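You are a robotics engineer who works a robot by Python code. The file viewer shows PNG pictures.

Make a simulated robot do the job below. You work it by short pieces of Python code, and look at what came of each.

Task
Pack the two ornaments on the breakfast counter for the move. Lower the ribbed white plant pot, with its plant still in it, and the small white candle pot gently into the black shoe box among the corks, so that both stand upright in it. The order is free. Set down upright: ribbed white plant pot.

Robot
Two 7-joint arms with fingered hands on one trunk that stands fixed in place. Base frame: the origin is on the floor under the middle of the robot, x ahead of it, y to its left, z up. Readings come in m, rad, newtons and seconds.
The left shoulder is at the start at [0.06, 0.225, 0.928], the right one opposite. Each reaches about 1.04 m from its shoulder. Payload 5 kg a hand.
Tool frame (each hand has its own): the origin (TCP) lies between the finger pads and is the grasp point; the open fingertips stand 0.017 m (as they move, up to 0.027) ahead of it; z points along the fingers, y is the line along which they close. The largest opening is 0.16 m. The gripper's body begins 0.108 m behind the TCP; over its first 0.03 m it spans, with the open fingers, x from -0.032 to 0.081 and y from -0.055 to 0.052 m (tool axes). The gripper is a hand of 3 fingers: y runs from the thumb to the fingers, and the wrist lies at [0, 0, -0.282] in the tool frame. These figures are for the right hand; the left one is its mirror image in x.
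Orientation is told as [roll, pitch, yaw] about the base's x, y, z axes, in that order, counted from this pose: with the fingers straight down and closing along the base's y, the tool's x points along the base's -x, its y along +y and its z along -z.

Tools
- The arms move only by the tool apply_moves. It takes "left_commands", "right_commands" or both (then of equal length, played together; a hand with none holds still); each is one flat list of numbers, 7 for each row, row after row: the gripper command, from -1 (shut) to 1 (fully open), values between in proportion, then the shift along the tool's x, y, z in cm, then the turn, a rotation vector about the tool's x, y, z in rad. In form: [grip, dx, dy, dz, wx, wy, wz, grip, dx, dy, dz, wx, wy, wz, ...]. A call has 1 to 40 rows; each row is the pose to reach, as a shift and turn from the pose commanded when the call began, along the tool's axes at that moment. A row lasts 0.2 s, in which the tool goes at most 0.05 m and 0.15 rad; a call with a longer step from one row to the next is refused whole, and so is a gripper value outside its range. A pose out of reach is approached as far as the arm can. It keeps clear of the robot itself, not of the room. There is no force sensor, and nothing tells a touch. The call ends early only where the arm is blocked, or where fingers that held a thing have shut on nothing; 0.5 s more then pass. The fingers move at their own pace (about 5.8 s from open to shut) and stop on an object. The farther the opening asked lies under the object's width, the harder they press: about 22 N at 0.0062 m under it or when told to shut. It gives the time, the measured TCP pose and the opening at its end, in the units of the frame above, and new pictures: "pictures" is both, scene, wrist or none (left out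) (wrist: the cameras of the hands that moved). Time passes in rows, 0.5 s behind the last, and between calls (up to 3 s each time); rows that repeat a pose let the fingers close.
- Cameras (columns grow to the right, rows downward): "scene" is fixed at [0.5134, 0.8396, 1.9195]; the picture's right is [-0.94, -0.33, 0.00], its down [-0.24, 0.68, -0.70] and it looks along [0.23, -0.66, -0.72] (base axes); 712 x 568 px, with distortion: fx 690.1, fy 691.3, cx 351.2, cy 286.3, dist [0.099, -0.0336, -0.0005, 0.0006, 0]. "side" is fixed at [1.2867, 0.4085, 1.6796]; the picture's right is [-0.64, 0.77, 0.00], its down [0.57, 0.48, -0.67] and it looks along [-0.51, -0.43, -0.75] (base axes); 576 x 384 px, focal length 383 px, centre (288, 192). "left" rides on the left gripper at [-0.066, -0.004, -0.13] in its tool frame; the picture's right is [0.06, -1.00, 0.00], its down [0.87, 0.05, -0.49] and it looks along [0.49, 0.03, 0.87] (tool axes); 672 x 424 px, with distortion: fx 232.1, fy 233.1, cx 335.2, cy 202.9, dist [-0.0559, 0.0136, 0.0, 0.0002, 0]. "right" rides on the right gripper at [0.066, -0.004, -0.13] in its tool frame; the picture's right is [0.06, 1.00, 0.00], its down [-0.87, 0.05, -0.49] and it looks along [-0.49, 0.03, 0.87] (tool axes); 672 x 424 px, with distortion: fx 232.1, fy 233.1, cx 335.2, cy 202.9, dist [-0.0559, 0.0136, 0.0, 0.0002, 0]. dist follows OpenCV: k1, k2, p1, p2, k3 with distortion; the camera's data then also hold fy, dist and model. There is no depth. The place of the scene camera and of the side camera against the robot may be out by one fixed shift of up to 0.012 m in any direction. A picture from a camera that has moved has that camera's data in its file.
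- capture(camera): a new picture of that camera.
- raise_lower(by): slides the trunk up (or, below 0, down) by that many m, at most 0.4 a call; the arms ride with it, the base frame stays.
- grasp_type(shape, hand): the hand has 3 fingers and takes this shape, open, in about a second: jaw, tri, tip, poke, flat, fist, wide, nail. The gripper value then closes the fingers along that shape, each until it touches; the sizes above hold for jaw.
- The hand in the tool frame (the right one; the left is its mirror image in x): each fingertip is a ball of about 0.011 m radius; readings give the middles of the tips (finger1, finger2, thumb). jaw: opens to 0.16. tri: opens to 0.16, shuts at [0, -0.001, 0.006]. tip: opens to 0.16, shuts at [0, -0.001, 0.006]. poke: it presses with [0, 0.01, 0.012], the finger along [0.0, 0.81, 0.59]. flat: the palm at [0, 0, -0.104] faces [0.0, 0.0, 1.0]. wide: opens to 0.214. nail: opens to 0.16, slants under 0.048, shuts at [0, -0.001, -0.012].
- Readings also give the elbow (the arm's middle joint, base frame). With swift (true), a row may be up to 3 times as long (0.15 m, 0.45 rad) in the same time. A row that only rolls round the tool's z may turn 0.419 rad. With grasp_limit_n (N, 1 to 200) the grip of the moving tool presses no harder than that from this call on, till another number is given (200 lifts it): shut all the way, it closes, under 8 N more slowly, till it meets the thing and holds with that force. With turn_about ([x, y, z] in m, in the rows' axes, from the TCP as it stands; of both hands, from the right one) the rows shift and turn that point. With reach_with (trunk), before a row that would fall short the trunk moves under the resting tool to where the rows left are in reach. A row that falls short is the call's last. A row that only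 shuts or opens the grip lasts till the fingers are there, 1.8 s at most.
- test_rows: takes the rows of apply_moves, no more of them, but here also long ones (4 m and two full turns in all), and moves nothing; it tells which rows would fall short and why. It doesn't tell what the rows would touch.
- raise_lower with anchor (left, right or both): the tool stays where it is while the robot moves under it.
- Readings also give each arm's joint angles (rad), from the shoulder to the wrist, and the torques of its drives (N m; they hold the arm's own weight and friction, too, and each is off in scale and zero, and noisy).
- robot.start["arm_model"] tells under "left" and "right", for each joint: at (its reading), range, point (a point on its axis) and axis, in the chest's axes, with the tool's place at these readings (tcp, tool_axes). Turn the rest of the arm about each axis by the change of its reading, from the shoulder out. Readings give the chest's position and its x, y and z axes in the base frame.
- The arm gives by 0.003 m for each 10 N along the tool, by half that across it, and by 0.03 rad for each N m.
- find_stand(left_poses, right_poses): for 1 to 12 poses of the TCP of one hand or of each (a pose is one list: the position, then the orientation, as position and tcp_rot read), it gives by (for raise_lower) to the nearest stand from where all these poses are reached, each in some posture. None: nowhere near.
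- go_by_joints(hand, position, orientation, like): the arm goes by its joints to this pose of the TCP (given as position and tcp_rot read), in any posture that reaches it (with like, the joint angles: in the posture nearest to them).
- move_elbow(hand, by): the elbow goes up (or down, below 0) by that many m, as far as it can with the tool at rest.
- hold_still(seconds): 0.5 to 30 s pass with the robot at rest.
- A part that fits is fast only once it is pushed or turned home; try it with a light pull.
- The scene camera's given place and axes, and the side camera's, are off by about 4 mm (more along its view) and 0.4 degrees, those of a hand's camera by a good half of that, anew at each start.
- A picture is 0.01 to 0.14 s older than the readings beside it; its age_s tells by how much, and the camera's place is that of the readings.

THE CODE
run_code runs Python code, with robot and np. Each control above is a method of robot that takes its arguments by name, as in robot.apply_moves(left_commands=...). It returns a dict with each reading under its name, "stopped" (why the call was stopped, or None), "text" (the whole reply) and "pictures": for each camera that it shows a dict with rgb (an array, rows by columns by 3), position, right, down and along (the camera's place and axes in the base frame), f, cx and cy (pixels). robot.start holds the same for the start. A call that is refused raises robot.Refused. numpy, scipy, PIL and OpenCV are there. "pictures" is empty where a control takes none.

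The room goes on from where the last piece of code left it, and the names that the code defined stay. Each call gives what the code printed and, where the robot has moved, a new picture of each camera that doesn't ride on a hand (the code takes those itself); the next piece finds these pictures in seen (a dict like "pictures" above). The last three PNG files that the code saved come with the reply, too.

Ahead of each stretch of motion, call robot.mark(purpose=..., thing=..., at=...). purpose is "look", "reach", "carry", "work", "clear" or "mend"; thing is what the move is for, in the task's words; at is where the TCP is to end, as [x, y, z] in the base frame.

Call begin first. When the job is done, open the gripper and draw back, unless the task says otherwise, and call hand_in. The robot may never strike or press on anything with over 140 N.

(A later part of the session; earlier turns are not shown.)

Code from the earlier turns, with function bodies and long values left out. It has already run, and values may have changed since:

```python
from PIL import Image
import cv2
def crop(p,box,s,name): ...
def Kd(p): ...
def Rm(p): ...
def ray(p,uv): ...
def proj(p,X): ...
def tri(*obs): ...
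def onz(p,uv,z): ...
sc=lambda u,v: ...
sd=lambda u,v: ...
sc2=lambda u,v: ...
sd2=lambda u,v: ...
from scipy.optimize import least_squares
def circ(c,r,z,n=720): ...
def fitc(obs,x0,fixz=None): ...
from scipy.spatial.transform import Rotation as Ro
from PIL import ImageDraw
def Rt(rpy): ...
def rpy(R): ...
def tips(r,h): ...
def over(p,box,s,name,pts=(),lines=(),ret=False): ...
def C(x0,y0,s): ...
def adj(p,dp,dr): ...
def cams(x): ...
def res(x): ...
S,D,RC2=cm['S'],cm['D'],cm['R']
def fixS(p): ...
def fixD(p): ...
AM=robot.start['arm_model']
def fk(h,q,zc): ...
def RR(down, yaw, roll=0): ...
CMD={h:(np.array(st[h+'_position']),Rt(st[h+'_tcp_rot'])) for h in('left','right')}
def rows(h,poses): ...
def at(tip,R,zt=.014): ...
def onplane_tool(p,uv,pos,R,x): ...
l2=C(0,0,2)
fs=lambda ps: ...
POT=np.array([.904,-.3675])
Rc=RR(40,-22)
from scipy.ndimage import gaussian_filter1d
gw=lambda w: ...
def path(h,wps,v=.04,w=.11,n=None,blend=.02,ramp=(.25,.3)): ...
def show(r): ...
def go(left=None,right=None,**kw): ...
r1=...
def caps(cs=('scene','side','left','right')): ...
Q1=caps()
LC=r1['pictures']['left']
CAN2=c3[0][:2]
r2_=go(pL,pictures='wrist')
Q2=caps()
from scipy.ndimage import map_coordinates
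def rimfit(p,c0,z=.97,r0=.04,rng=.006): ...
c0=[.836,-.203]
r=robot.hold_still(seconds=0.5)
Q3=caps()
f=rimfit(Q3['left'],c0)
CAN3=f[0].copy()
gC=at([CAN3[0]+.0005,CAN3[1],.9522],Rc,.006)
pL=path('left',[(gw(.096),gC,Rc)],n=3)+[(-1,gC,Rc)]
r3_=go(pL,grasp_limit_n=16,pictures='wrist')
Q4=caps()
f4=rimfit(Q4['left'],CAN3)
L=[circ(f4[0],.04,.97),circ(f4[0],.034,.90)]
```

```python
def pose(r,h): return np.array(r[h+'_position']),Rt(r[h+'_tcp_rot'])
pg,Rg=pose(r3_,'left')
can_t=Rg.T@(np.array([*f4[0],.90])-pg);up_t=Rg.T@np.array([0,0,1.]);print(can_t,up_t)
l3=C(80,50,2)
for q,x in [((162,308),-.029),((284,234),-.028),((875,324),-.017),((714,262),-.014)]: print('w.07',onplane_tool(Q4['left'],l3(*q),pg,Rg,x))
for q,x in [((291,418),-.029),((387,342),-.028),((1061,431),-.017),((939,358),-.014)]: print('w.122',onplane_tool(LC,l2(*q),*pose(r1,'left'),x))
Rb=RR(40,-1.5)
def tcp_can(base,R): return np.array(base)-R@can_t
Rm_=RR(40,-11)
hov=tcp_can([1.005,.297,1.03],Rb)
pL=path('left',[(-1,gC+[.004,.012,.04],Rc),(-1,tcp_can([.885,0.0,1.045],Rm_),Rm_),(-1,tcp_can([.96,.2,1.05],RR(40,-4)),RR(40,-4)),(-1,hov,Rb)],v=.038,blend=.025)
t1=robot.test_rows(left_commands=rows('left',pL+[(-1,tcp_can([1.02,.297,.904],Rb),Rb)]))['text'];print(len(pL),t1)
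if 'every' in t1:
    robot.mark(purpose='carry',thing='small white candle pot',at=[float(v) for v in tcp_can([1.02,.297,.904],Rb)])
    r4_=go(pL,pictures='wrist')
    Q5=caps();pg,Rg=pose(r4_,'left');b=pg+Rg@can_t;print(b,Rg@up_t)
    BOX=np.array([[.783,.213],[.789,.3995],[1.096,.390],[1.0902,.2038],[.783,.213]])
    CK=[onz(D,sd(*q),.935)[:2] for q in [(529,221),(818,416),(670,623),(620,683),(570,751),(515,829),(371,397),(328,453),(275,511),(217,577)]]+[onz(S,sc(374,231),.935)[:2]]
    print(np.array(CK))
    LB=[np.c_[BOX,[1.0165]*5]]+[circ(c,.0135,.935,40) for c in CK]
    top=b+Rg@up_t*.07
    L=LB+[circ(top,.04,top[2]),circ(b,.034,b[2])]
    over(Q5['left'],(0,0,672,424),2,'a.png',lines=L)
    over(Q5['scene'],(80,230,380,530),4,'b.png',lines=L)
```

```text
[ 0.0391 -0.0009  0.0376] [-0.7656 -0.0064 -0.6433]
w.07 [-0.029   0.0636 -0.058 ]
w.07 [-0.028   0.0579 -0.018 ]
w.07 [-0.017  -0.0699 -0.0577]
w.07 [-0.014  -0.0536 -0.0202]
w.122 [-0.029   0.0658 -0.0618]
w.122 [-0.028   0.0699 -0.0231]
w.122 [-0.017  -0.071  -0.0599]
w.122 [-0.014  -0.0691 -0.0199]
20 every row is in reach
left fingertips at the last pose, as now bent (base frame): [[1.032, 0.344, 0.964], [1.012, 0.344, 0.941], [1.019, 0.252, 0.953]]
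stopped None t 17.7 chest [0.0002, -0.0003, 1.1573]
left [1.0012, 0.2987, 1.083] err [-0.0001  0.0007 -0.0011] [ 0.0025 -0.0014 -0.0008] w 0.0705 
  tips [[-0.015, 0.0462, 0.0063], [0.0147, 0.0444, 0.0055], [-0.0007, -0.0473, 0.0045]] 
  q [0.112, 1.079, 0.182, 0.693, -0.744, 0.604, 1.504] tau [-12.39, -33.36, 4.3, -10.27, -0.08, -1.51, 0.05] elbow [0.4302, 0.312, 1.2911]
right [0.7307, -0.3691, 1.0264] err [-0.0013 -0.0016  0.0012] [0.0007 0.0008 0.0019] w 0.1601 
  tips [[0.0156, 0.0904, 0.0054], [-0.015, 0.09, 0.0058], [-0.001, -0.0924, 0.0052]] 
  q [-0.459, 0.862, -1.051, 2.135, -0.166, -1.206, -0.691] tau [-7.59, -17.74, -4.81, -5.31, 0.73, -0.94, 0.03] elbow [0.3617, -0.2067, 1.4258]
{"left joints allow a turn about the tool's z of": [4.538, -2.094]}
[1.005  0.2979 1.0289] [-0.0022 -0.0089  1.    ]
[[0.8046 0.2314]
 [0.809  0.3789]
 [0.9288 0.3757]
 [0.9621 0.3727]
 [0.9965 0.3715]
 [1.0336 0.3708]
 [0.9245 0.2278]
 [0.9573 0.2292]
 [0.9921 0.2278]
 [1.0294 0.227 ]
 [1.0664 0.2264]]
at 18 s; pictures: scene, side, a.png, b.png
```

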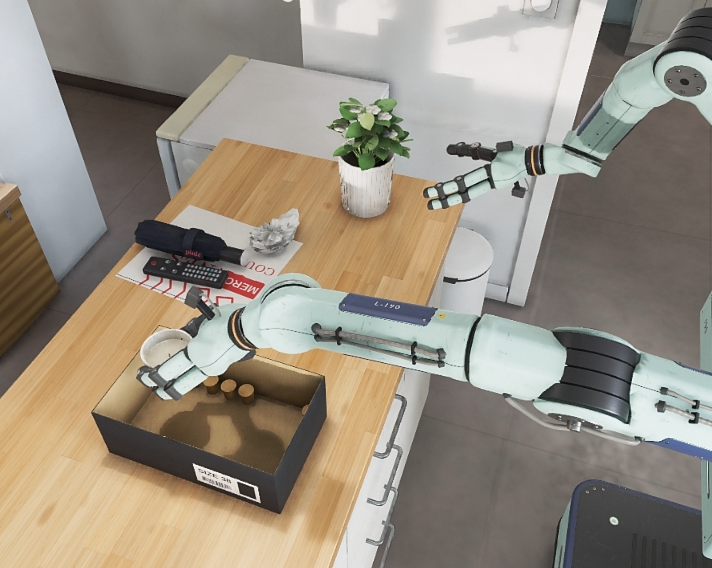

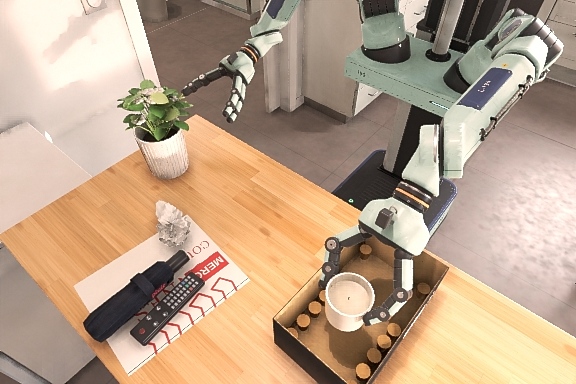

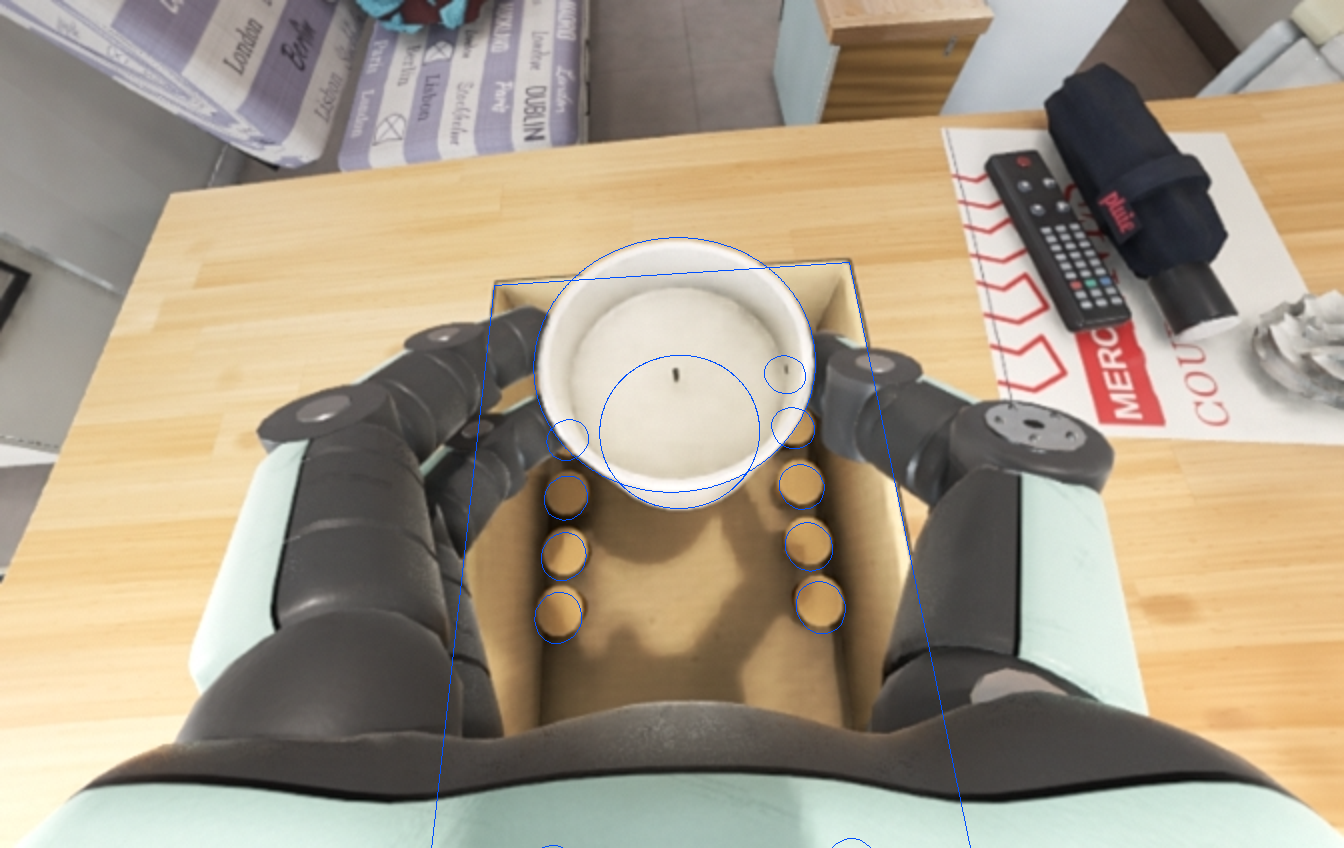

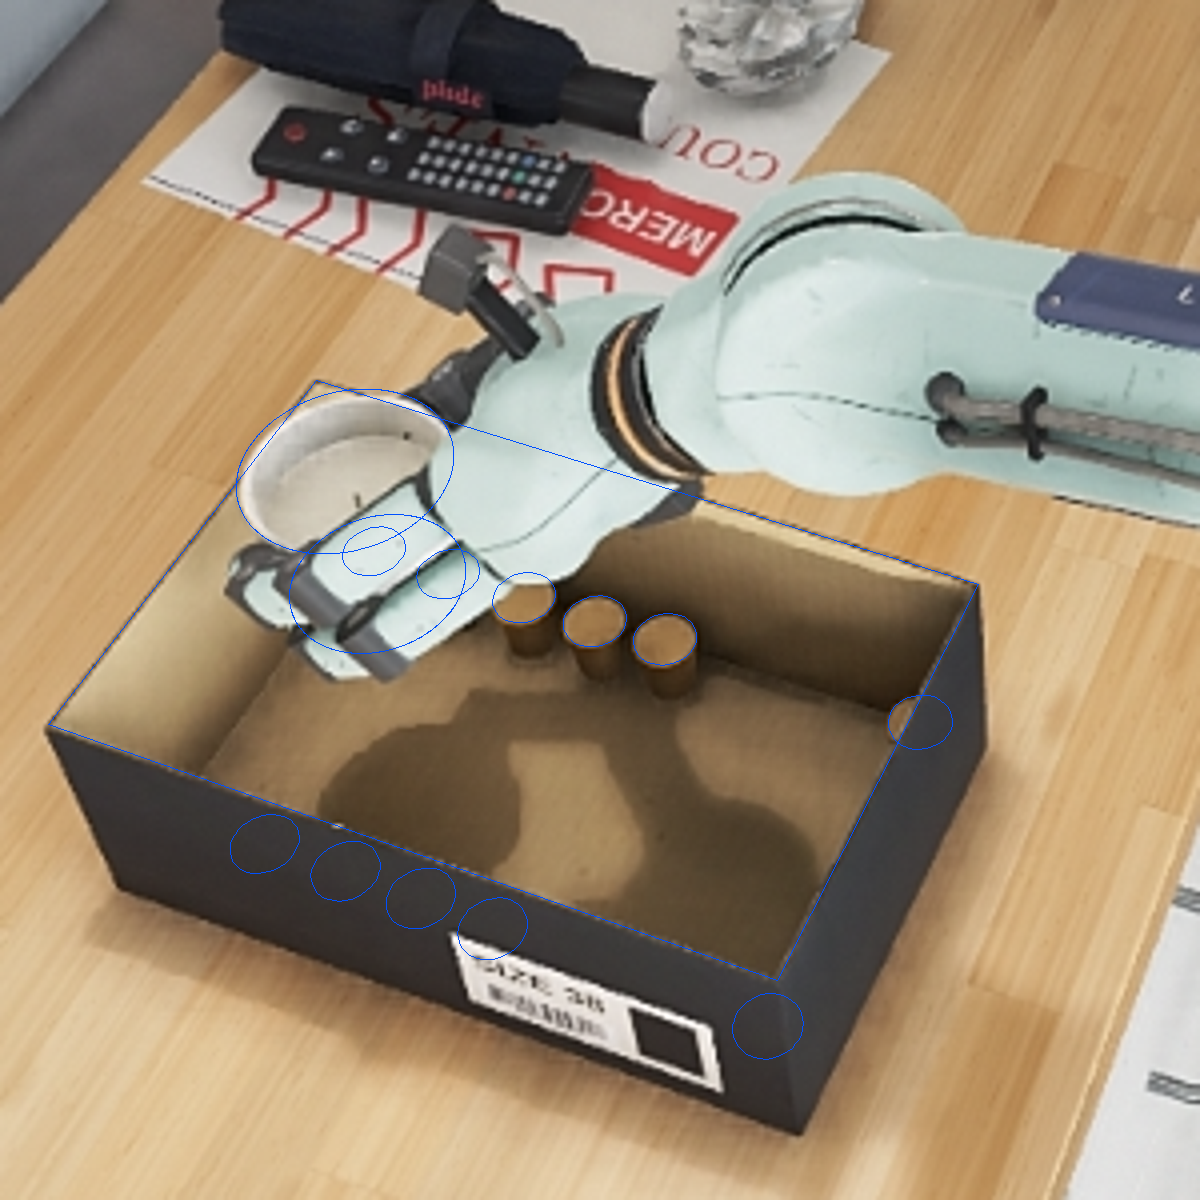

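```python
for q,x in [((1113,455),-.014),((258,432),-.027)]: print('outer',onplane_tool(Q5['left'],l2(*q),pg,Rg,x))
for z in (.902,.904,.906): print(onz(S,sc(356,192),z),onz(S,sc(205,455),z),onz(Q5['left'],l2(540,720),z),onz(Q5['left'],l2(850,725),z))
Rb2=Ro.from_rotvec([-.006,.001,0]).as_matrix()@Rb
tg=lambda x,z:tcp_can([x,.3010,z],Rb2)
pL=path('left',[(-1,tg(1.014,.99),Rb2),(-1,tg(1.023,.945),Rb2),(-1,tg(1.023,.914),Rb2)],v=.02,blend=.012,ramp=(.25,.45))
pL=pL[:-1]+[(-1,tg(1.023,z),Rb2) for z in (.912,.909,.9065,.9045)]
print([round(float((p+R@can_t)[2]),4) for g,p,R in pL])
robot.mark(purpose='carry',thing='small white candle pot',at=[float(v) for v in pL[-1][1]])
r5_=go(pL,pictures='wrist')
Q6=caps();pg,Rg=pose(r5_,'left');b=pg+Rg@can_t;print(b,Rg@up_t);top=b+Rg@up_t*.07
L=LB+[circ(top,.0396,top[2]),circ(b,.034,b[2])]
over(Q6['left'],(80,50,600,400),2,'a.png',lines=L)
crop(Q6['side'],(260,205,460,384),5,'b.png')
crop(Q6['scene'],(80,290,340,530),4,'c.png')
```

```text
outer [-0.014  -0.0799 -0.0651]
outer [-0.027   0.0724 -0.0626]
[1.1038 0.1886 0.902 ] [1.0923 0.3341 0.902 ] [0.8705 0.3958 0.902 ] [0.8574 0.2135 0.902 ]
[1.1027 0.1899 0.904 ] [1.0912 0.3351 0.904 ] [0.8709 0.3951 0.904 ] [0.8579 0.2141 0.904 ]
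[1.1015 0.1912 0.906 ] [1.0901 0.3361 0.906 ] [0.8714 0.3945 0.906 ] [0.8585 0.2146 0.906 ]
[1.0228, 1.0055, 0.9862, 0.9668, 0.9474, 0.9301, 0.9182, 0.912, 0.909, 0.9065, 0.9045]
stopped None t 20.2 chest [-0.0002, -0.0005, 1.1573]
left [1.0191, 0.303, 0.9582] err [-0.0003  0.0007 -0.0004] [-0.0017 -0.0002 -0.003 ] w 0.0705 
  tips [[-0.015, 0.0462, 0.0063], [0.0147, 0.0444, 0.0055], [-0.0007, -0.0473, 0.0045]] 
  q [0.164, 1.314, 0.202, 0.522, -0.691, 0.508, 1.449] tau [-11.73, -31.03, 2.95, -7.61, 0.01, -0.65, 0.04] elbow [0.4546, 0.301, 1.1976]
right [0.7304, -0.3693, 1.0266] err [-0.0016 -0.0018  0.0014] [ 0.0007 -0.0012  0.0019] w 0.1601 
  tips [[0.0156, 0.0904, 0.0054], [-0.015, 0.09, 0.0058], [-0.001, -0.0924, 0.0052]] 
  q [-0.459, 0.862, -1.051, 2.135, -0.166, -1.206, -0.693] tau [-7.82, -17.52, -4.89, -5.25, 0.72, -0.94, 0.04] elbow [0.3617, -0.2067, 1.4258]
{"left joints allow a turn about the tool's z of": [4.538, -1.92]}
[1.0227 0.3016 0.9041] [0.     0.0013 1.    ]
at 20 s; pictures: scene, side, a.png, b.png, c.png
```

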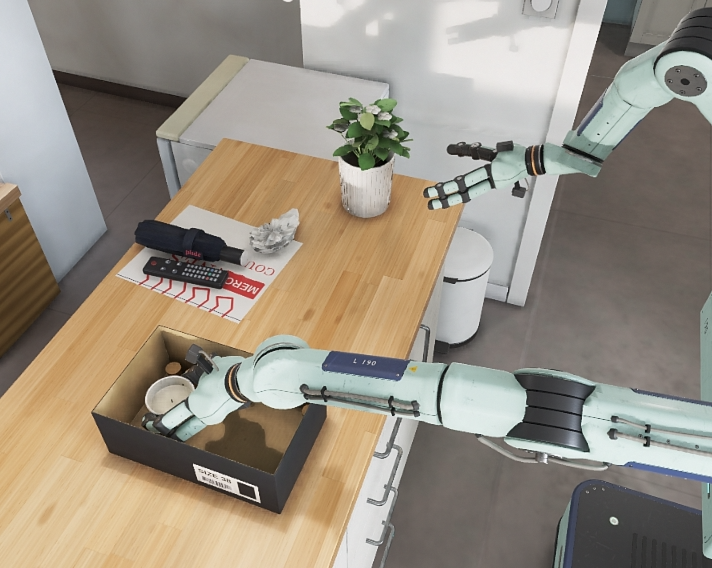

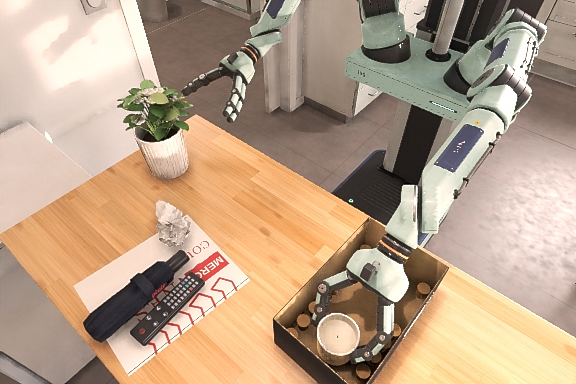

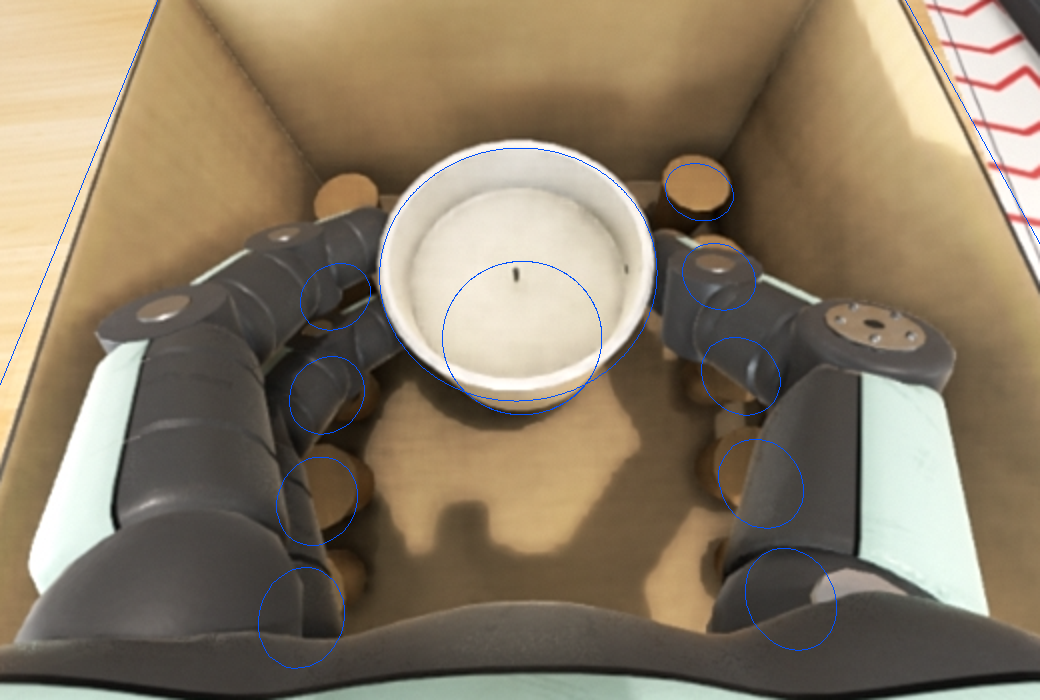

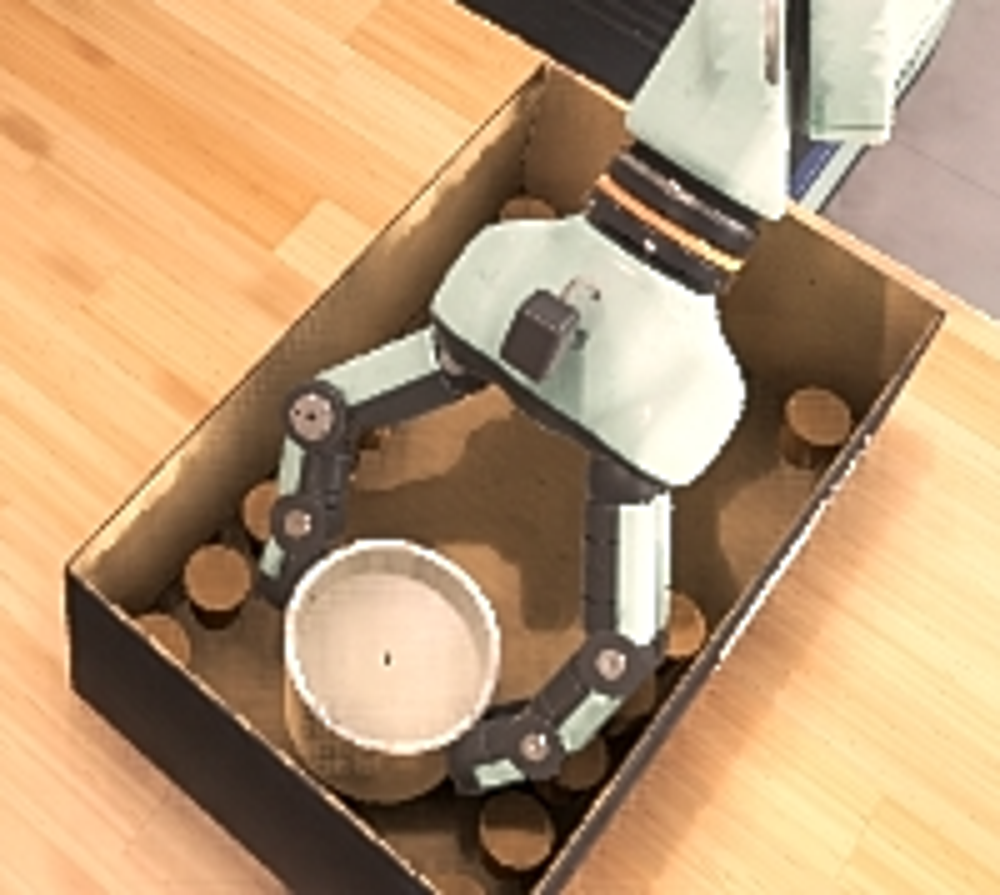

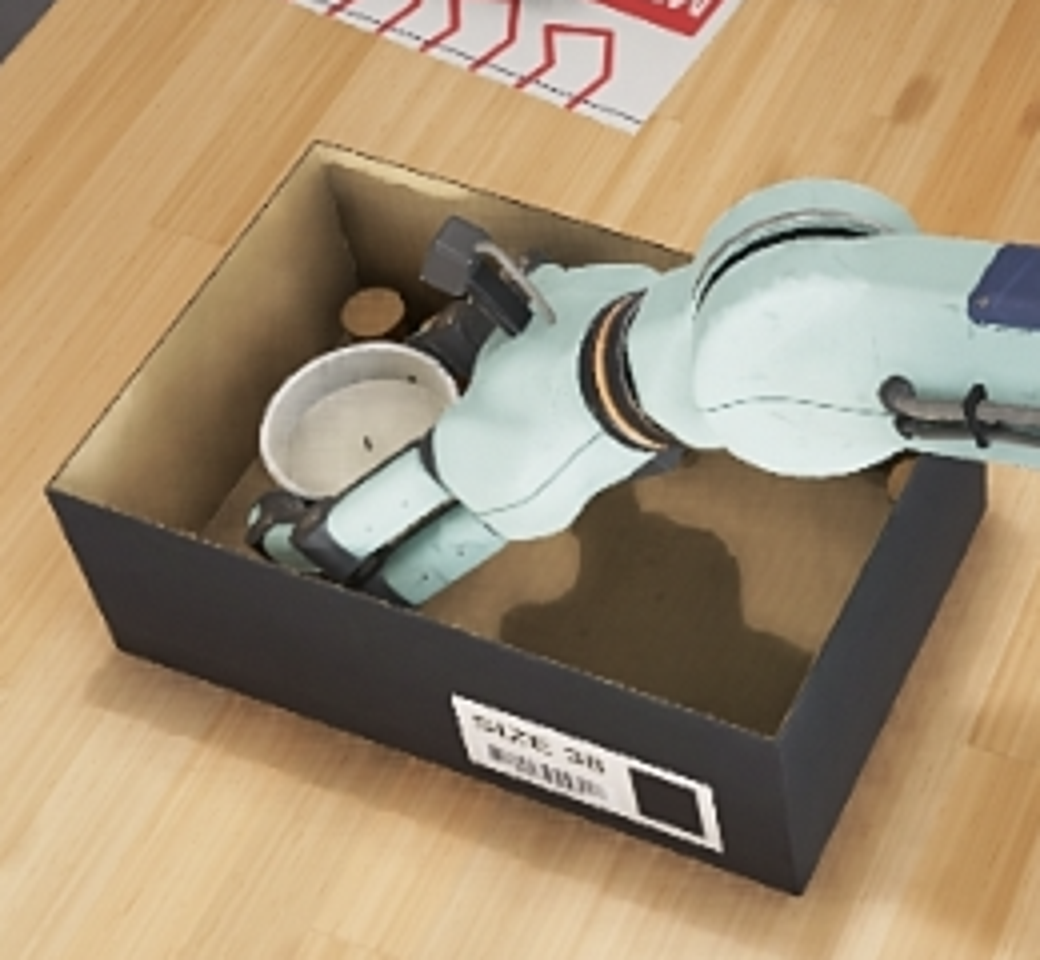

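```python
def gmask(p,dil=1,th=6):
    im=p['rgb'].astype(int);R_,G_,B_=im[...,0],im[...,1],im[...,2]
    m=((G_-R_>-th)&(G_-B_>12)&(G_-B_>.17*G_))
    return cv2.dilate(m.astype(np.uint8),np.ones((2*dil+1,2*dil+1),np.uint8))>0
RV=Q6['right']
views=[(S,gmask(S)),(D,gmask(D,th=14)),(RV,gmask(RV))]
m=gmask(RC2).astype(np.uint8)
cv2.fillPoly(m,[np.array([(0,170),(210,170),(211,245),(222,275),(232,315),(238,338),(246,366),(300,358),(672,358),(672,424),(0,424)])],1);views.append((RC2,m>0))
views.append((LC,gmask(LC)))
gx=np.arange(-.125,.1251,.002);gz=np.arange(1.046,1.17,.002)
G=np.stack(np.meshgrid(gx+POT[0],gx+POT[1],gz,indexing='ij'),-1).reshape(-1,3)
for p,m in views:
    uv=np.round(proj(p,G)).astype(int);c=(G-p['position'])@Rm(p).T
    ins=(uv[:,0]>=0)&(uv[:,1]>=0)&(uv[:,0]<m.shape[1])&(uv[:,1]<m.shape[0])&(c[:,2]>.01)
    k=np.ones(len(G),bool);k[ins]=m[uv[ins,1],uv[ins,0]];G=G[k]
print(len(G));LV=G-[*POT,0]
H=np.full((len(gx),len(gx)),2.);ii=np.round((LV[:,:2]+.125)/.002).astype(int);np.minimum.at(H,(ii[:,0],ii[:,1]),LV[:,2])
col=cv2.applyColorMap((255-np.clip((H-1.05)/.06,0,1)*255).astype(np.uint8),cv2.COLORMAP_JET)[...,::-1].copy();col[H>1.5]=255
im=Image.fromarray(col[::-1,::-1]).resize((126*7,126*7),Image.NEAREST);d=ImageDraw.Draw(im)
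for rr in(.062,.1): d.ellipse([441-rr*3500,441-rr*3500,441+rr*3500,441+rr*3500],outline='black')
for i in range(3,126,6):
    for j in range(3,126,6):
        v=H[i-3:i+3,j-3:j+3].min()
        if v<1.5: d.text(((125-j)*7,(125-i)*7),f'{(v-1)*1000:.0f}',fill='black')
im.save('a.png')
im=Image.fromarray(RV['rgb']).crop((250,170,430,300)).rotate(180).resize((180*7,130*7),Image.BICUBIC).point(lambda v:int(255*(v/255)**.65));im.save('b.png')
crop(S,(315,90,425,185),11,'c.png')
```

```text
138982
at 20 s; pictures: a.png, b.png, c.png
```

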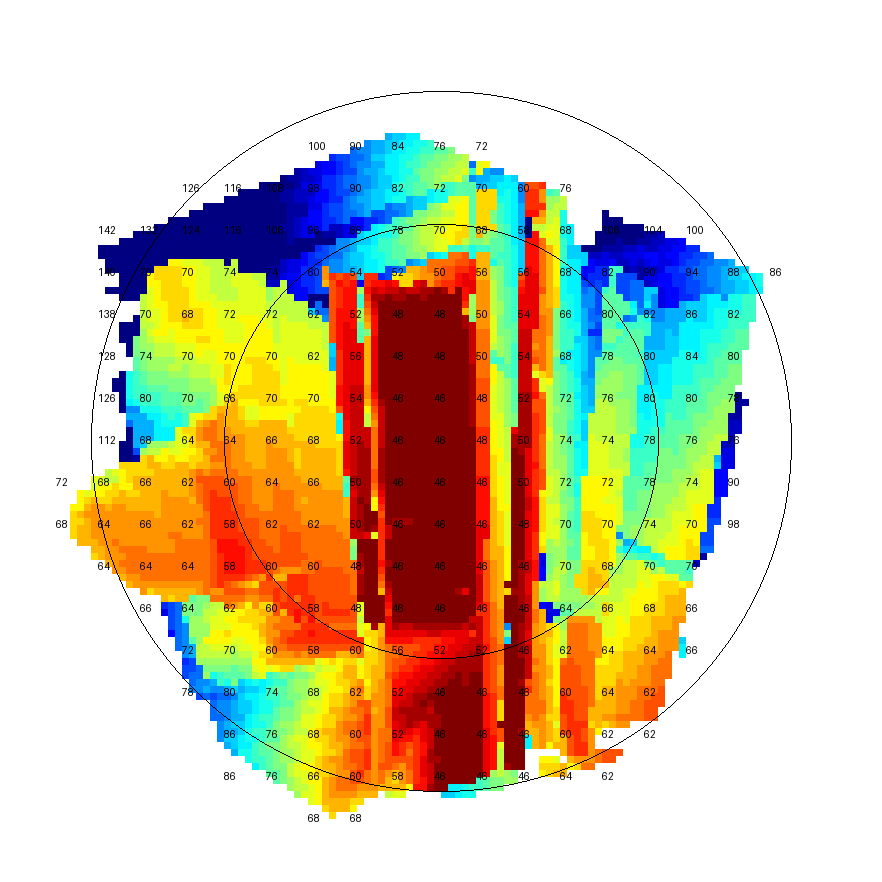

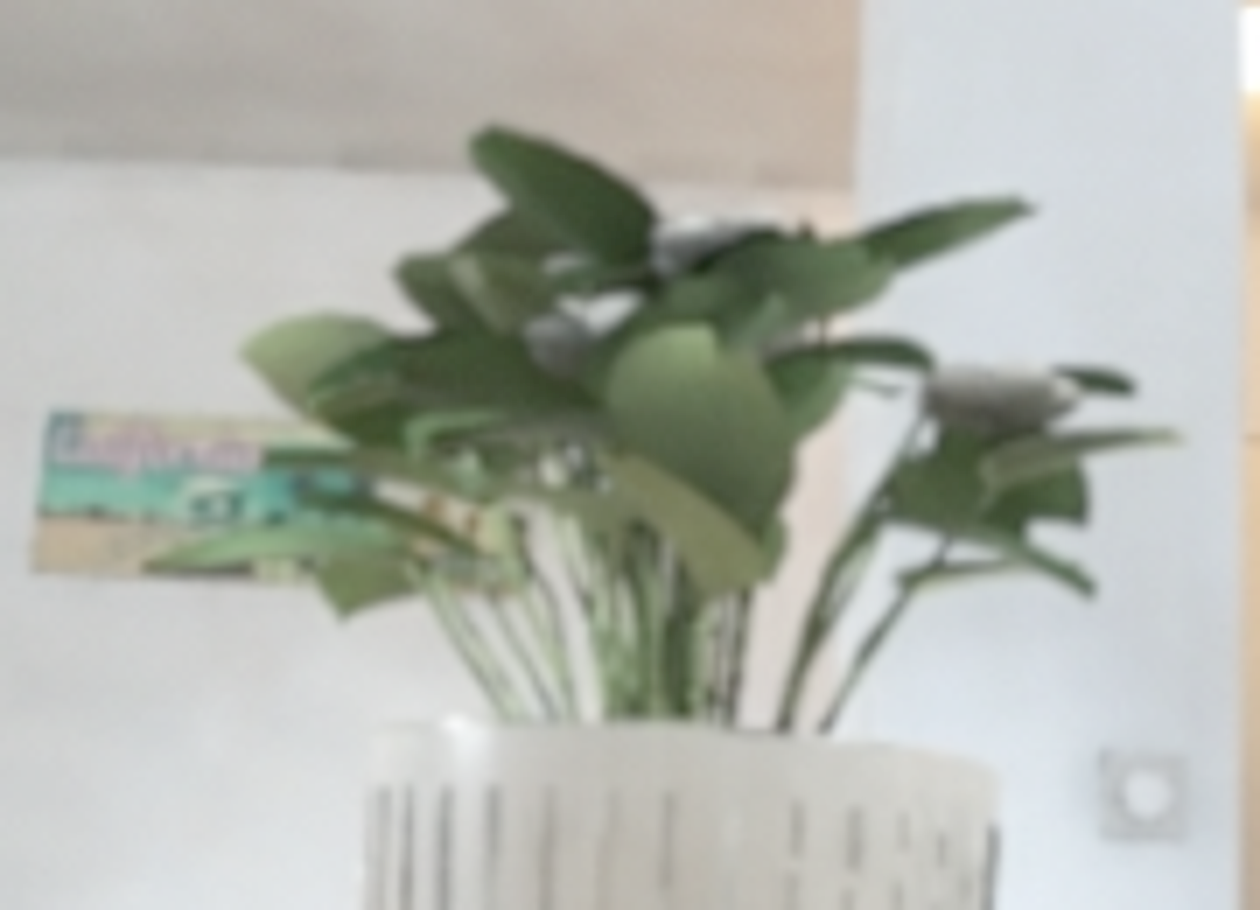

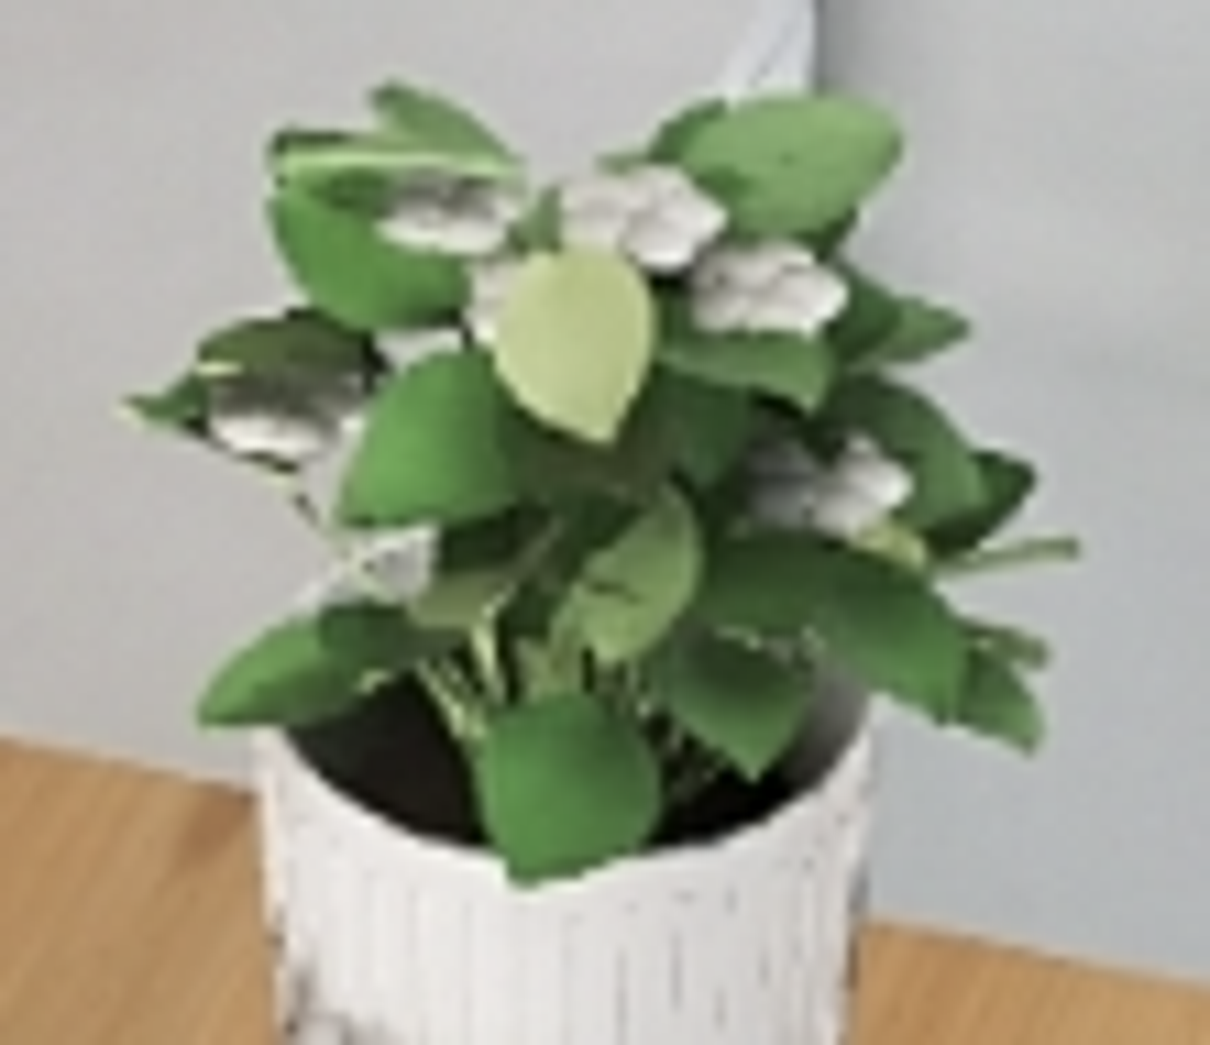

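```python
rb=lambda u,v:(430-u/7-.5,300-v/7-.5);s5=C(315,90,11)
tb=[(145,568),(345,618),(290,488),(250,455),(418,450),(308,388),(238,352),(490,128),(395,270),(1037,208),(1185,436),(1095,597),(1135,385),(935,362),(700,325),(710,600),(775,575),(1085,520),(800,225),(775,295),(605,390),(600,455),(890,275),(845,385)]
for nm,a in dict(D=(1035,752),C=(945,725),E=(1045,660),F=(1080,547),G=(1037,478),H=(970,325),B=(755,780),I=(812,410),J=(903,145),A=(520,885)).items():
    for b in tb:
        X,e=tri((S,s5(*a)),(RV,rb(*b)))
        rr=np.linalg.norm(X[:2]-POT)
        if max(e)<.003 and .04<rr<.125: print(nm,b,X-[*POT,0],round(rr,3),e,'side',((proj(D,X)[0]+.5-[130,70])*14).round(),'r0',((proj(RC2,X)[0]+.5-[200,220])*6).round())
crop(D,(130,70,205,145),14,'a.png')
```

```text
D (418, 450) [-0.104   0.0352  1.0707] 0.11 [0.0001, 0.0001] side [908. 491.] r0 [234. 426.]
D (308, 388) [-0.1071  0.0494  1.0791] 0.118 [0.0017, 0.0017] side [962. 476.] r0 [274. 447.]
D (238, 352) [-0.1089  0.0582  1.0841] 0.124 [0.0028, 0.0028] side [996. 467.] r0 [300. 459.]
C (418, 450) [-0.087   0.0385  1.0752] 0.095 [0.0, 0.0] side [846. 519.] r0 [250. 481.]
C (308, 388) [-0.0905  0.0538  1.0842] 0.105 [0.0017, 0.0017] side [905. 502.] r0 [292. 503.]
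E (395, 270) [-0.1059  0.0402  1.0952] 0.113 [0.0002, 0.0002] side [909. 388.] r0 [219. 499.]
E (775, 575) [-0.0931 -0.0141  1.0575] 0.094 [0.0007, 0.0007] side [711. 477.] r0 [ 87. 405.]
E (600, 455) [-0.0985  0.0104  1.0732] 0.099 [0.0006, 0.0006] side [798. 444.] r0 [146. 442.]
F (490, 128) [-0.1086  0.0287  1.1142] 0.112 [0.0012, 0.0012] side [861. 271.] r0 [145. 554.]
F (1095, 597) [-0.0887 -0.0589  1.0559] 0.106 [0.0028, 0.0028] side [550. 407.] r0 [-58. 401.]
F (700, 325) [-0.1008 -0.0023  1.0914] 0.101 [0.0001, 0.0001] side [745. 333.] r0 [ 69. 489.]
G (490, 128) [-0.0979  0.0285  1.1227] 0.102 [0.0024, 0.0024] side [807. 256.] r0 [138. 611.]
G (1095, 597) [-0.0759 -0.0644  1.0616] 0.1 [0.0011, 0.0011] side [474. 401.] r0 [-75. 445.]
G (1085, 520) [-0.0789 -0.0594  1.0694] 0.099 [0.0028, 0.0028] side [493. 370.] r0 [-76. 461.]
G (775, 295) [-0.0896 -0.0121  1.0994] 0.09 [0.0011, 0.0011] side [657. 304.] r0 [ 29. 540.]
G (845, 385) [-0.0858 -0.0243  1.0891] 0.089 [0.0007, 0.0007] side [612. 335.] r0 [  6. 513.]
H (800, 225) [-0.0712 -0.0182  1.1215] 0.074 [0.0025, 0.0025] side [531. 232.] r0 [-18. 657.]
H (890, 275) [-0.0683 -0.0324  1.1138] 0.076 [0.0011, 0.0011] side [481. 247.] r0 [-54. 633.]
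B (290, 488) [-0.0581  0.0653  1.0749] 0.087 [0.0007, 0.0007] side [820. 649.] r0 [357. 550.]
B (250, 455) [-0.0599  0.072   1.0797] 0.094 [0.0006, 0.0006] side [847. 637.] r0 [374. 562.]
I (490, 128) [-0.0584  0.037   1.1383] 0.069 [0.0016, 0.0016] side [648. 294.] r0 [177. 763.]
I (700, 325) [-0.0469 -0.0013  1.1106] 0.047 [0.0001, 0.0001] side [497. 374.] r0 [ 84. 676.]
J (1037, 208) [-0.0468 -0.0589  1.1345] 0.075 [0.0005, 0.0005] side [269. 147.] r0 [-173.  749.]
A (145, 568) [-0.0234  0.1007  1.0668] 0.103 [0.0003, 0.0003] side [808. 855.] r0 [490. 603.]
at 20 s; pictures: a.png
```

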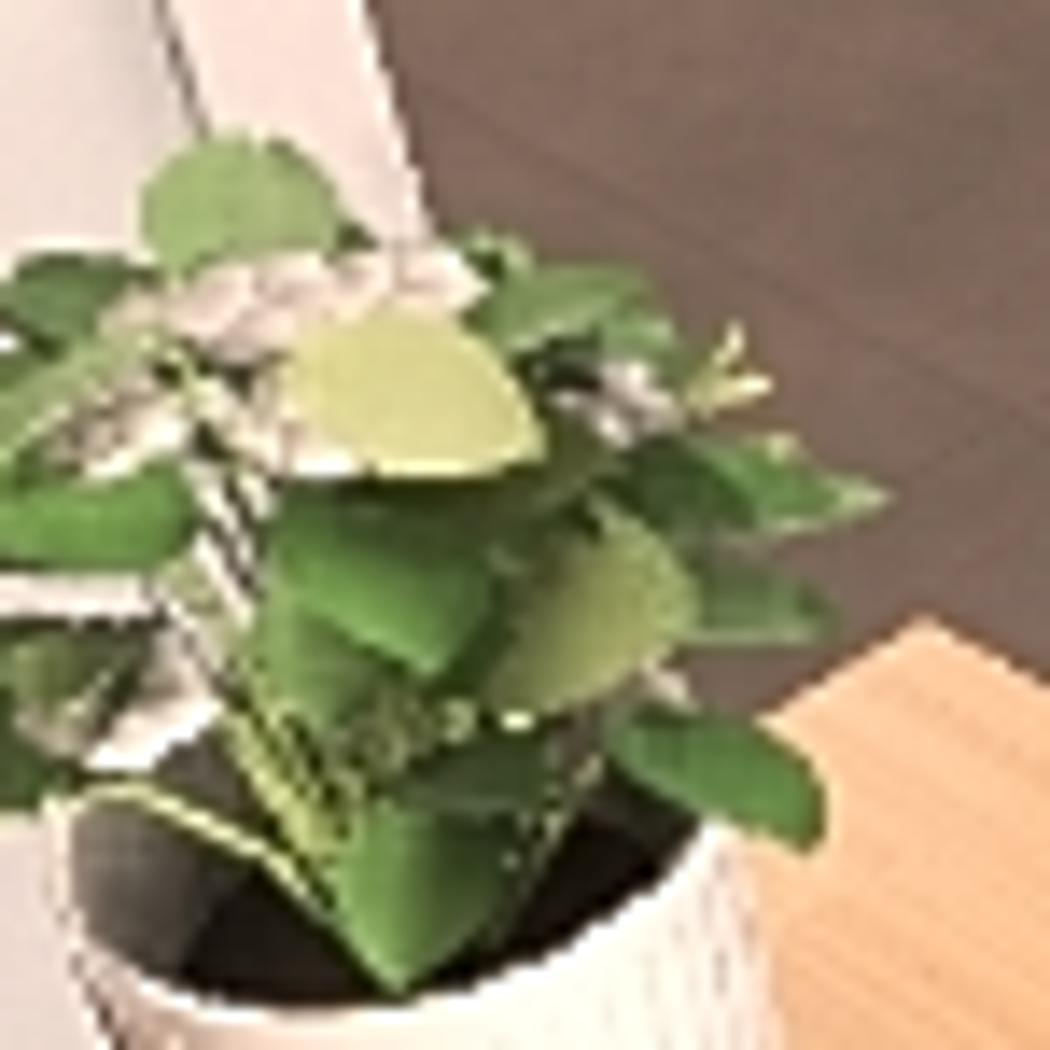

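```python
def ik_all(h,p,R,phi,zc=1.157,seeds=None):
    m=AM[h];sh=np.array(m['point'][1])+[0,0,zc];w=p-R[:,2]*.2817
    a=(w-sh)/np.linalg.norm(w-sh);u=np.array([0,0,1.])-a*a[2];u/=np.linalg.norm(u);o=np.cross(a,u)*(1 if h=='right' else -1)
    def f(q):
        P_,R_,pts,ax=fk(h,q,zc);e=pts[3]-sh
        return np.r_[P_-p,.3*Ro.from_matrix(R_@R.T).as_rotvec(),.1*(np.arctan2(e@o,e@u)-phi)]
    out=[]
    q4=least_squares(lambda q:np.r_[fk(h,np.r_[q,0,0,0],zc)[2][5]-w,f(np.r_[q,0,0,0])[6]],[-.3,1.1,-.3,1.2]).x
    for sg in(1,-1):
        best=None
        for j5 in(-2,0,2):
            s=least_squares(lambda q:f(np.r_[q4,q])[3:6],[j5,sg*1.,-j5],bounds=([-9,min(0,sg*3.1),-9],[9,max(0,sg*3.1),9]))
            if best is None or s.cost<best.cost: best=s
            if best.cost<1e-8: break
        q=np.r_[q4,(best.x+np.pi)%(2*np.pi)-np.pi];out.append(q.round(2))
    return out,round(float(np.linalg.norm(w-sh)),3)
key=[('now',CMD['right'][0],CMD['right'][1])]
for nm,tp,yaw in [('pre',[.904-.13*.77,-.3675-.13*.64,1.015],40),('pick',[*POT,1.012],40),('lift',[.895,-.36,1.1],38),('m1',[.87,-.15,1.15],30),('m2',[.87,.0,1.155],24),('m3',[.87,.15,1.155],18),('hov',[.876,.306,1.145],11),('place',[.876,.306,1.017],10)]:
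    R_=RR(22,yaw,180);key.append((nm,at(tp,R_,.006),R_))
for phi in(-.5,0,.5,1.):
    print('phi',phi)
    for nm,p,R_ in key:
        s_,dd=ik_all('right',p,R_,phi);print(' ',nm,dd,s_[0],s_[1][4:])
```

```text
phi -0.5
  now 0.436 [-0.51  0.94 -1.14  2.13  2.29  1.26  1.87] [-0.15 -1.26 -0.57]
  pre 0.671 [ 0.18  1.05 -0.93  1.18  1.27  1.74 -1.12] [-0.8  -1.74  3.09]
  pick 0.714 [ 0.12  1.19 -0.89  0.9   1.42  1.5  -0.83] [-0.85 -1.5  -3.1 ]
  lift 0.695 [-0.01  1.05 -0.97  1.04  1.39  1.5  -0.76] [-0.88 -1.5  -3.03]
  m1 0.591 [-0.62  0.96 -1.13  1.57  1.77  1.11 -0.73] [-0.77 -1.11  3.01]
  m2 0.588 [-0.87  1.03 -1.05  1.58  2.1   0.7  -0.61] [-0.68 -0.7   2.89]
  m3 0.637 [-1.    1.15 -0.91  1.36  2.47  0.23 -0.54] [-0.56 -0.23  2.72]
  hov 0.739 [-0.93  1.45 -0.77  0.66 -0.6   0.46  2.54] [ 2.78 -0.46 -0.37]
  place 0.736 [-0.9   1.6  -0.74  0.7  -1.01  0.38  3.06] [ 2.32 -0.38  0.11]
phi 0
  now 0.436 [-0.14  0.63 -0.58  2.13  2.46  1.01  1.45] [-0.14 -1.01 -1.15]
  pre 0.671 [ 0.43  0.89 -0.36  1.18  1.02  1.36 -0.98] [-1.35 -1.36  2.93]
  pick 0.714 [ 0.3   1.07 -0.36  0.9   1.08  1.21 -0.74] [-1.39 -1.21  3.07]
  lift 0.695 [ 0.21  0.9  -0.41  1.04  1.08  1.18 -0.66] [-1.42 -1.18  3.12]
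  m1 0.591 [-0.33  0.71 -0.55  1.57  1.7   0.7  -0.82] [-1.08 -0.7   2.69]
  m2 0.588 [-0.57  0.79 -0.49  1.58  2.4   0.39 -1.14] [-0.54 -0.39  2.2 ]
  m3 0.637 [-0.73  0.98 -0.38  1.36 -2.46  0.27 -2.31] [ 0.82 -0.27  0.96]
  hov 0.739 [-0.8   1.37 -0.27  0.66 -1.34  0.61  2.76] [ 2.11 -0.61 -0.07]
  place 0.736 [-0.76  1.53 -0.26  0.7  -1.67  0.58 -3.12] [ 1.77 -0.58  0.32]
phi 0.5
  now 0.436 [0.6  0.57 0.32 2.13 2.75 0.84 0.88] [ 0.05 -0.84 -1.82]
  pre 0.671 [ 0.77  0.88  0.28  1.18  0.65  1.03 -0.74] [-1.94 -1.03  2.95]
  pick 0.714 [ 0.54  1.06  0.21  0.9   0.65  0.96 -0.55] [-1.99 -0.96  3.1 ]
  lift 0.695 [ 0.51  0.88  0.23  1.04  0.65  0.89 -0.43] [-2.02 -0.89 -3.11]
  m1 0.591 [ 0.19  0.66  0.23  1.57  1.67  0.28 -0.92] [-1.33 -0.28  2.36]
  m2 0.588 [-0.1   0.75  0.23  1.58 -2.9   0.3  -2.45] [ 0.39 -0.3   0.84]
  m3 0.637 [-0.37  0.95  0.24  1.36 -2.33  0.57 -3.01] [ 1.11 -0.57  0.42]
  hov 0.739 [-0.64  1.37  0.24  0.66 -1.9   0.8   2.75] [ 1.66 -0.8   0.02]
  place 0.736 [-0.6   1.52  0.22  0.7  -2.15  0.79  3.05] [ 1.4  -0.79  0.32]
phi 1.0
  now 0.436 [1.1  0.83 1.   2.13 3.08 0.84 0.18] [ 0.38 -0.84 -2.52]
  pre 0.671 [ 1.03  1.02  0.86  1.18  0.06  0.83 -0.34] [-2.64 -0.83 -3.05]
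  pick 0.714 [ 0.74  1.15  0.76  0.9   0.04  0.81 -0.22] [-2.68 -0.81 -2.94]
  lift 0.695 [ 0.75  0.99  0.82  1.04 -0.    0.73 -0.04] [-2.77 -0.73 -2.8 ]
  m1 0.591 [ 0.6   0.84  0.91  1.57 -1.78  0.15  2.26] [ 1.43 -0.15 -0.8 ]
  m2 0.588 [ 0.28  0.93  0.86  1.58 -2.46  0.56  2.88] [ 0.96 -0.56  0.02]
  m3 0.637 [-0.07  1.1   0.8   1.36 -2.51  0.88  2.84] [ 1.1  -0.88  0.16]
  hov 0.739 [-0.51  1.44  0.74  0.66 -2.37  1.    2.61] [ 1.3 -1.   0. ]
  place 0.736 [-0.46  1.59  0.7   0.7  -2.57  0.97  2.86] [ 1.09 -0.97  0.24]
at 20 s; pictures: none, as the robot has not moved
```

```python
def hand_sph(op=0.):
    out=[]
    ch=[[(x,.0715+op,.006,.011),(x,.073+op*.6,-.021,.012),(x,.066+op*.1,-.060,.0135),(x,.034,-.113,.0145)] for x in(.015,-.015)]
    ch.append([(0,-.0725-op,.005,.012),(0,-.0715-op*.6,-.02,.013),(0,-.071,-.059,.015),(0,-.034,-.113,.016)])
    for c in ch:
        c=np.array(c)
        for a,b in zip(c,c[1:]): out+=[a+(b-a)*t for t in np.linspace(0,1,10)]
    for x in(-.022,0,.022):
        for y in np.linspace(-.044,.042,9):
            for z in(-.118,-.135): out.append([x,y,z,.011])
    out.append([.069,-.004,-.135,.016])
    return np.array(out)
ex=(BOX[3]-BOX[0]);ex/=np.linalg.norm(ex);ey=np.array([-ex[1],ex[0]]);BW=(BOX[1]-BOX[0])@ey
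def boxclr(tip,R,HS):
    X=at(tip,R,.006)+HS[:,:3]@R.T;u=(X[:,:2]-BOX[0])@ex;v=(X[:,:2]-BOX[0])@ey;Y=np.c_[u,v,X[:,2]];o=[]
    for lo,hi in[((0,0,.9),(.003,BW,1.0165)),((0,0,.9),(.307,.003,1.0165)),((0,BW-.003,.9),(.307,BW,1.0165))]:
        o.append((np.linalg.norm(np.maximum(np.maximum(lo-Y,Y-hi),0),axis=1)-HS[:,3]).min())
    o.append(min(np.linalg.norm(np.array(CK)-tip[:2],axis=1))-.0135-.059)
    return np.array(o)
HS=hand_sph(.001)
for roll in(180,0):
  print('roll',roll)
  for th in(18,22,26):
    for zt in(1.008,1.014,1.020):
        best=None
        for ps in range(4,26,2):
            R_=RR(th,ps,roll)
            for xp in np.arange(.865,.896,.005):
                for yp in np.arange(.302,.315,.002):
                    tp=np.array([xp,yp,zt]);w=at(tp,R_,.2877);dd=np.linalg.norm(w+[0,0,.125]-[.06,-.2248,1.157])
                    if dd>.748: continue
                    c=boxclr(tp,R_,HS);sc_=min(c[0],c[1],c[2],c[3]-.003)
                    if best is None or sc_>best[0]: best=(round(sc_,4),ps,round(xp,3),round(yp,3),c,round(dd,3))
        print(th,zt,best)
LF=np.array([(-.023,.101,1.067),(-.02,.075,1.066),(-.04,.08,1.066),(-.06,.07,1.078),(-.058,.05,1.072),(-.087,.04,1.076),(-.104,.033,1.069),(-.085,.03,1.071),(-.0985,.0104,1.073),(-.093,-.014,1.0575),(-.08,-.006,1.057),(-.1008,-.002,1.091),(-.09,-.012,1.099),(-.086,-.024,1.089),(-.085,-.016,1.072),(-.068,-.032,1.114),(-.047,-.059,1.1345)])
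for roll in(180,0):
  for th,zt in((22,1.008),(26,1.004)):
    o=[]
    for ps in(0,10,20,30,40,50):
        R_=RR(th,ps,roll);X=at([0,0,zt],R_,.006)+HS[:,:3]@R_.T
        d_=(np.linalg.norm(X[:,None]-LF[None],axis=2)-HS[:,3:4]).min(0);o.append((ps,[(int(k),round(float(d_[k]),3)) for k in np.argsort(d_)[:3]]))
    print(roll,th,*o,sep='\n   ')
```

```text
roll 180
18 1.008 (np.float64(-0.0016), 10, np.float64(0.895), np.float64(0.306), array([-0.0016,  0.0014,  0.0035,  0.0049]), np.float64(0.747))
18 1.014 (np.float64(0.0019), 12, np.float64(0.89), np.float64(0.308), array([0.0036, 0.0019, 0.0023, 0.0055]), np.float64(0.74))
18 1.02 (np.float64(0.0035), 6, np.float64(0.88), np.float64(0.306), array([0.0049, 0.0039, 0.0035, 0.0126]), np.float64(0.747))
22 1.008 (np.float64(0.0018), 12, np.float64(0.89), np.float64(0.308), array([0.0056, 0.0018, 0.0023, 0.0055]), np.float64(0.747))
22 1.014 (np.float64(0.0029), 8, np.float64(0.875), np.float64(0.306), array([0.0048, 0.0029, 0.0036, 0.0155]), np.float64(0.745))
22 1.02 (np.float64(0.0036), 22, np.float64(0.87), np.float64(0.312), array([0.01  , 0.0037, 0.0036, 0.0142]), np.float64(0.719))
26 1.008 (np.float64(0.0024), 10, np.float64(0.865), np.float64(0.308), array([0.0026, 0.0033, 0.0024, 0.0178]), np.float64(0.743))
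26 1.014 (np.float64(0.0029), 22, np.float64(0.875), np.float64(0.312), array([0.0102, 0.0029, 0.003 , 0.0109]), np.float64(0.732))
26 1.02 (np.float64(0.0048), 24, np.float64(0.865), np.float64(0.312), array([0.0107, 0.005 , 0.0048, 0.0147]), np.float64(0.723))
roll 0
18 1.008 (np.float64(-0.0067), 10, np.float64(0.895), np.float64(0.304), array([-0.0067, -0.0007,  0.0073,  0.0067]), np.float64(0.745))
18 1.014 (np.float64(-0.001), 10, np.float64(0.895), np.float64(0.306), array([-0.001 ,  0.0045,  0.0062,  0.0049]), np.float64(0.747))
18 1.02 (np.float64(0.0043), 10, np.float64(0.895), np.float64(0.302), array([0.0047, 0.0047, 0.0102, 0.0073]), np.float64(0.745))
22 1.008 (np.float64(-0.0009), 14, np.float64(0.895), np.float64(0.306), array([-0.0009,  0.0015,  0.0059,  0.0049]), np.float64(0.746))
22 1.014 (np.float64(0.0036), 14, np.float64(0.895), np.float64(0.304), array([0.0045, 0.0036, 0.01  , 0.0067]), np.float64(0.745))
22 1.02 (np.float64(0.0067), 10, np.float64(0.885), np.float64(0.304), array([0.0067, 0.0067, 0.0087, 0.0115]), np.float64(0.747))
26 1.008 (np.float64(0.0019), 24, np.float64(0.895), np.float64(0.306), array([0.0031, 0.002 , 0.0088, 0.0049]), np.float64(0.742))
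26 1.014 (np.float64(0.0047), 14, np.float64(0.885), np.float64(0.304), array([0.0053, 0.0047, 0.0101, 0.0115]), np.float64(0.747))
26 1.02 (np.float64(0.0082), 20, np.float64(0.885), np.float64(0.304), array([0.0082, 0.0083, 0.0137, 0.0115]), np.float64(0.739))
180
   22
   (0, [(6, -0.005), (8, -0.002), (11, 0.006)])
   (10, [(8, 0.002), (6, 0.002), (11, 0.007)])
   (20, [(8, 0.007), (9, 0.008), (11, 0.009)])
   (30, [(9, 0.001), (10, 0.01), (13, 0.014)])
   (40, [(9, 0.0), (10, 0.009), (14, 0.016)])
   (50, [(9, 0.004), (10, 0.011), (16, 0.016)])
180
   26
   (0, [(8, -0.005), (6, -0.003), (11, 0.002)])
   (10, [(8, -0.001), (6, 0.001), (11, 0.003)])
   (20, [(8, 0.003), (11, 0.003), (9, 0.005)])
   (30, [(9, -0.002), (13, 0.008), (10, 0.008)])
   (40, [(9, -0.003), (10, 0.006), (13, 0.012)])
   (50, [(9, 0.003), (16, 0.007), (10, 0.009)])
0
   22
   (0, [(6, -0.012), (8, -0.003), (5, 0.001)])
   (10, [(6, -0.002), (8, -0.001), (7, 0.001)])
   (20, [(8, -0.002), (7, 0.004), (9, 0.007)])
   (30, [(9, -0.004), (10, 0.003), (8, 0.004)])
   (40, [(9, -0.011), (10, -0.002), (14, 0.003)])
   (50, [(9, -0.006), (10, -0.003), (14, 0.006)])
0
   26
   (0, [(6, -0.011), (8, -0.005), (5, -0.002)])
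   (10, [(8, -0.005), (7, -0.003), (6, -0.002)])
   (20, [(8, -0.005), (7, 0.002), (11, 0.003)])
   (30, [(9, -0.004), (10, 0.001), (14, 0.002)])
   (40, [(9, -0.012), (10, -0.004), (14, -0.0)])
   (50, [(9, -0.006), (10, -0.004), (14, 0.003)])
at 20 s; pictures: none, as the robot has not moved
```

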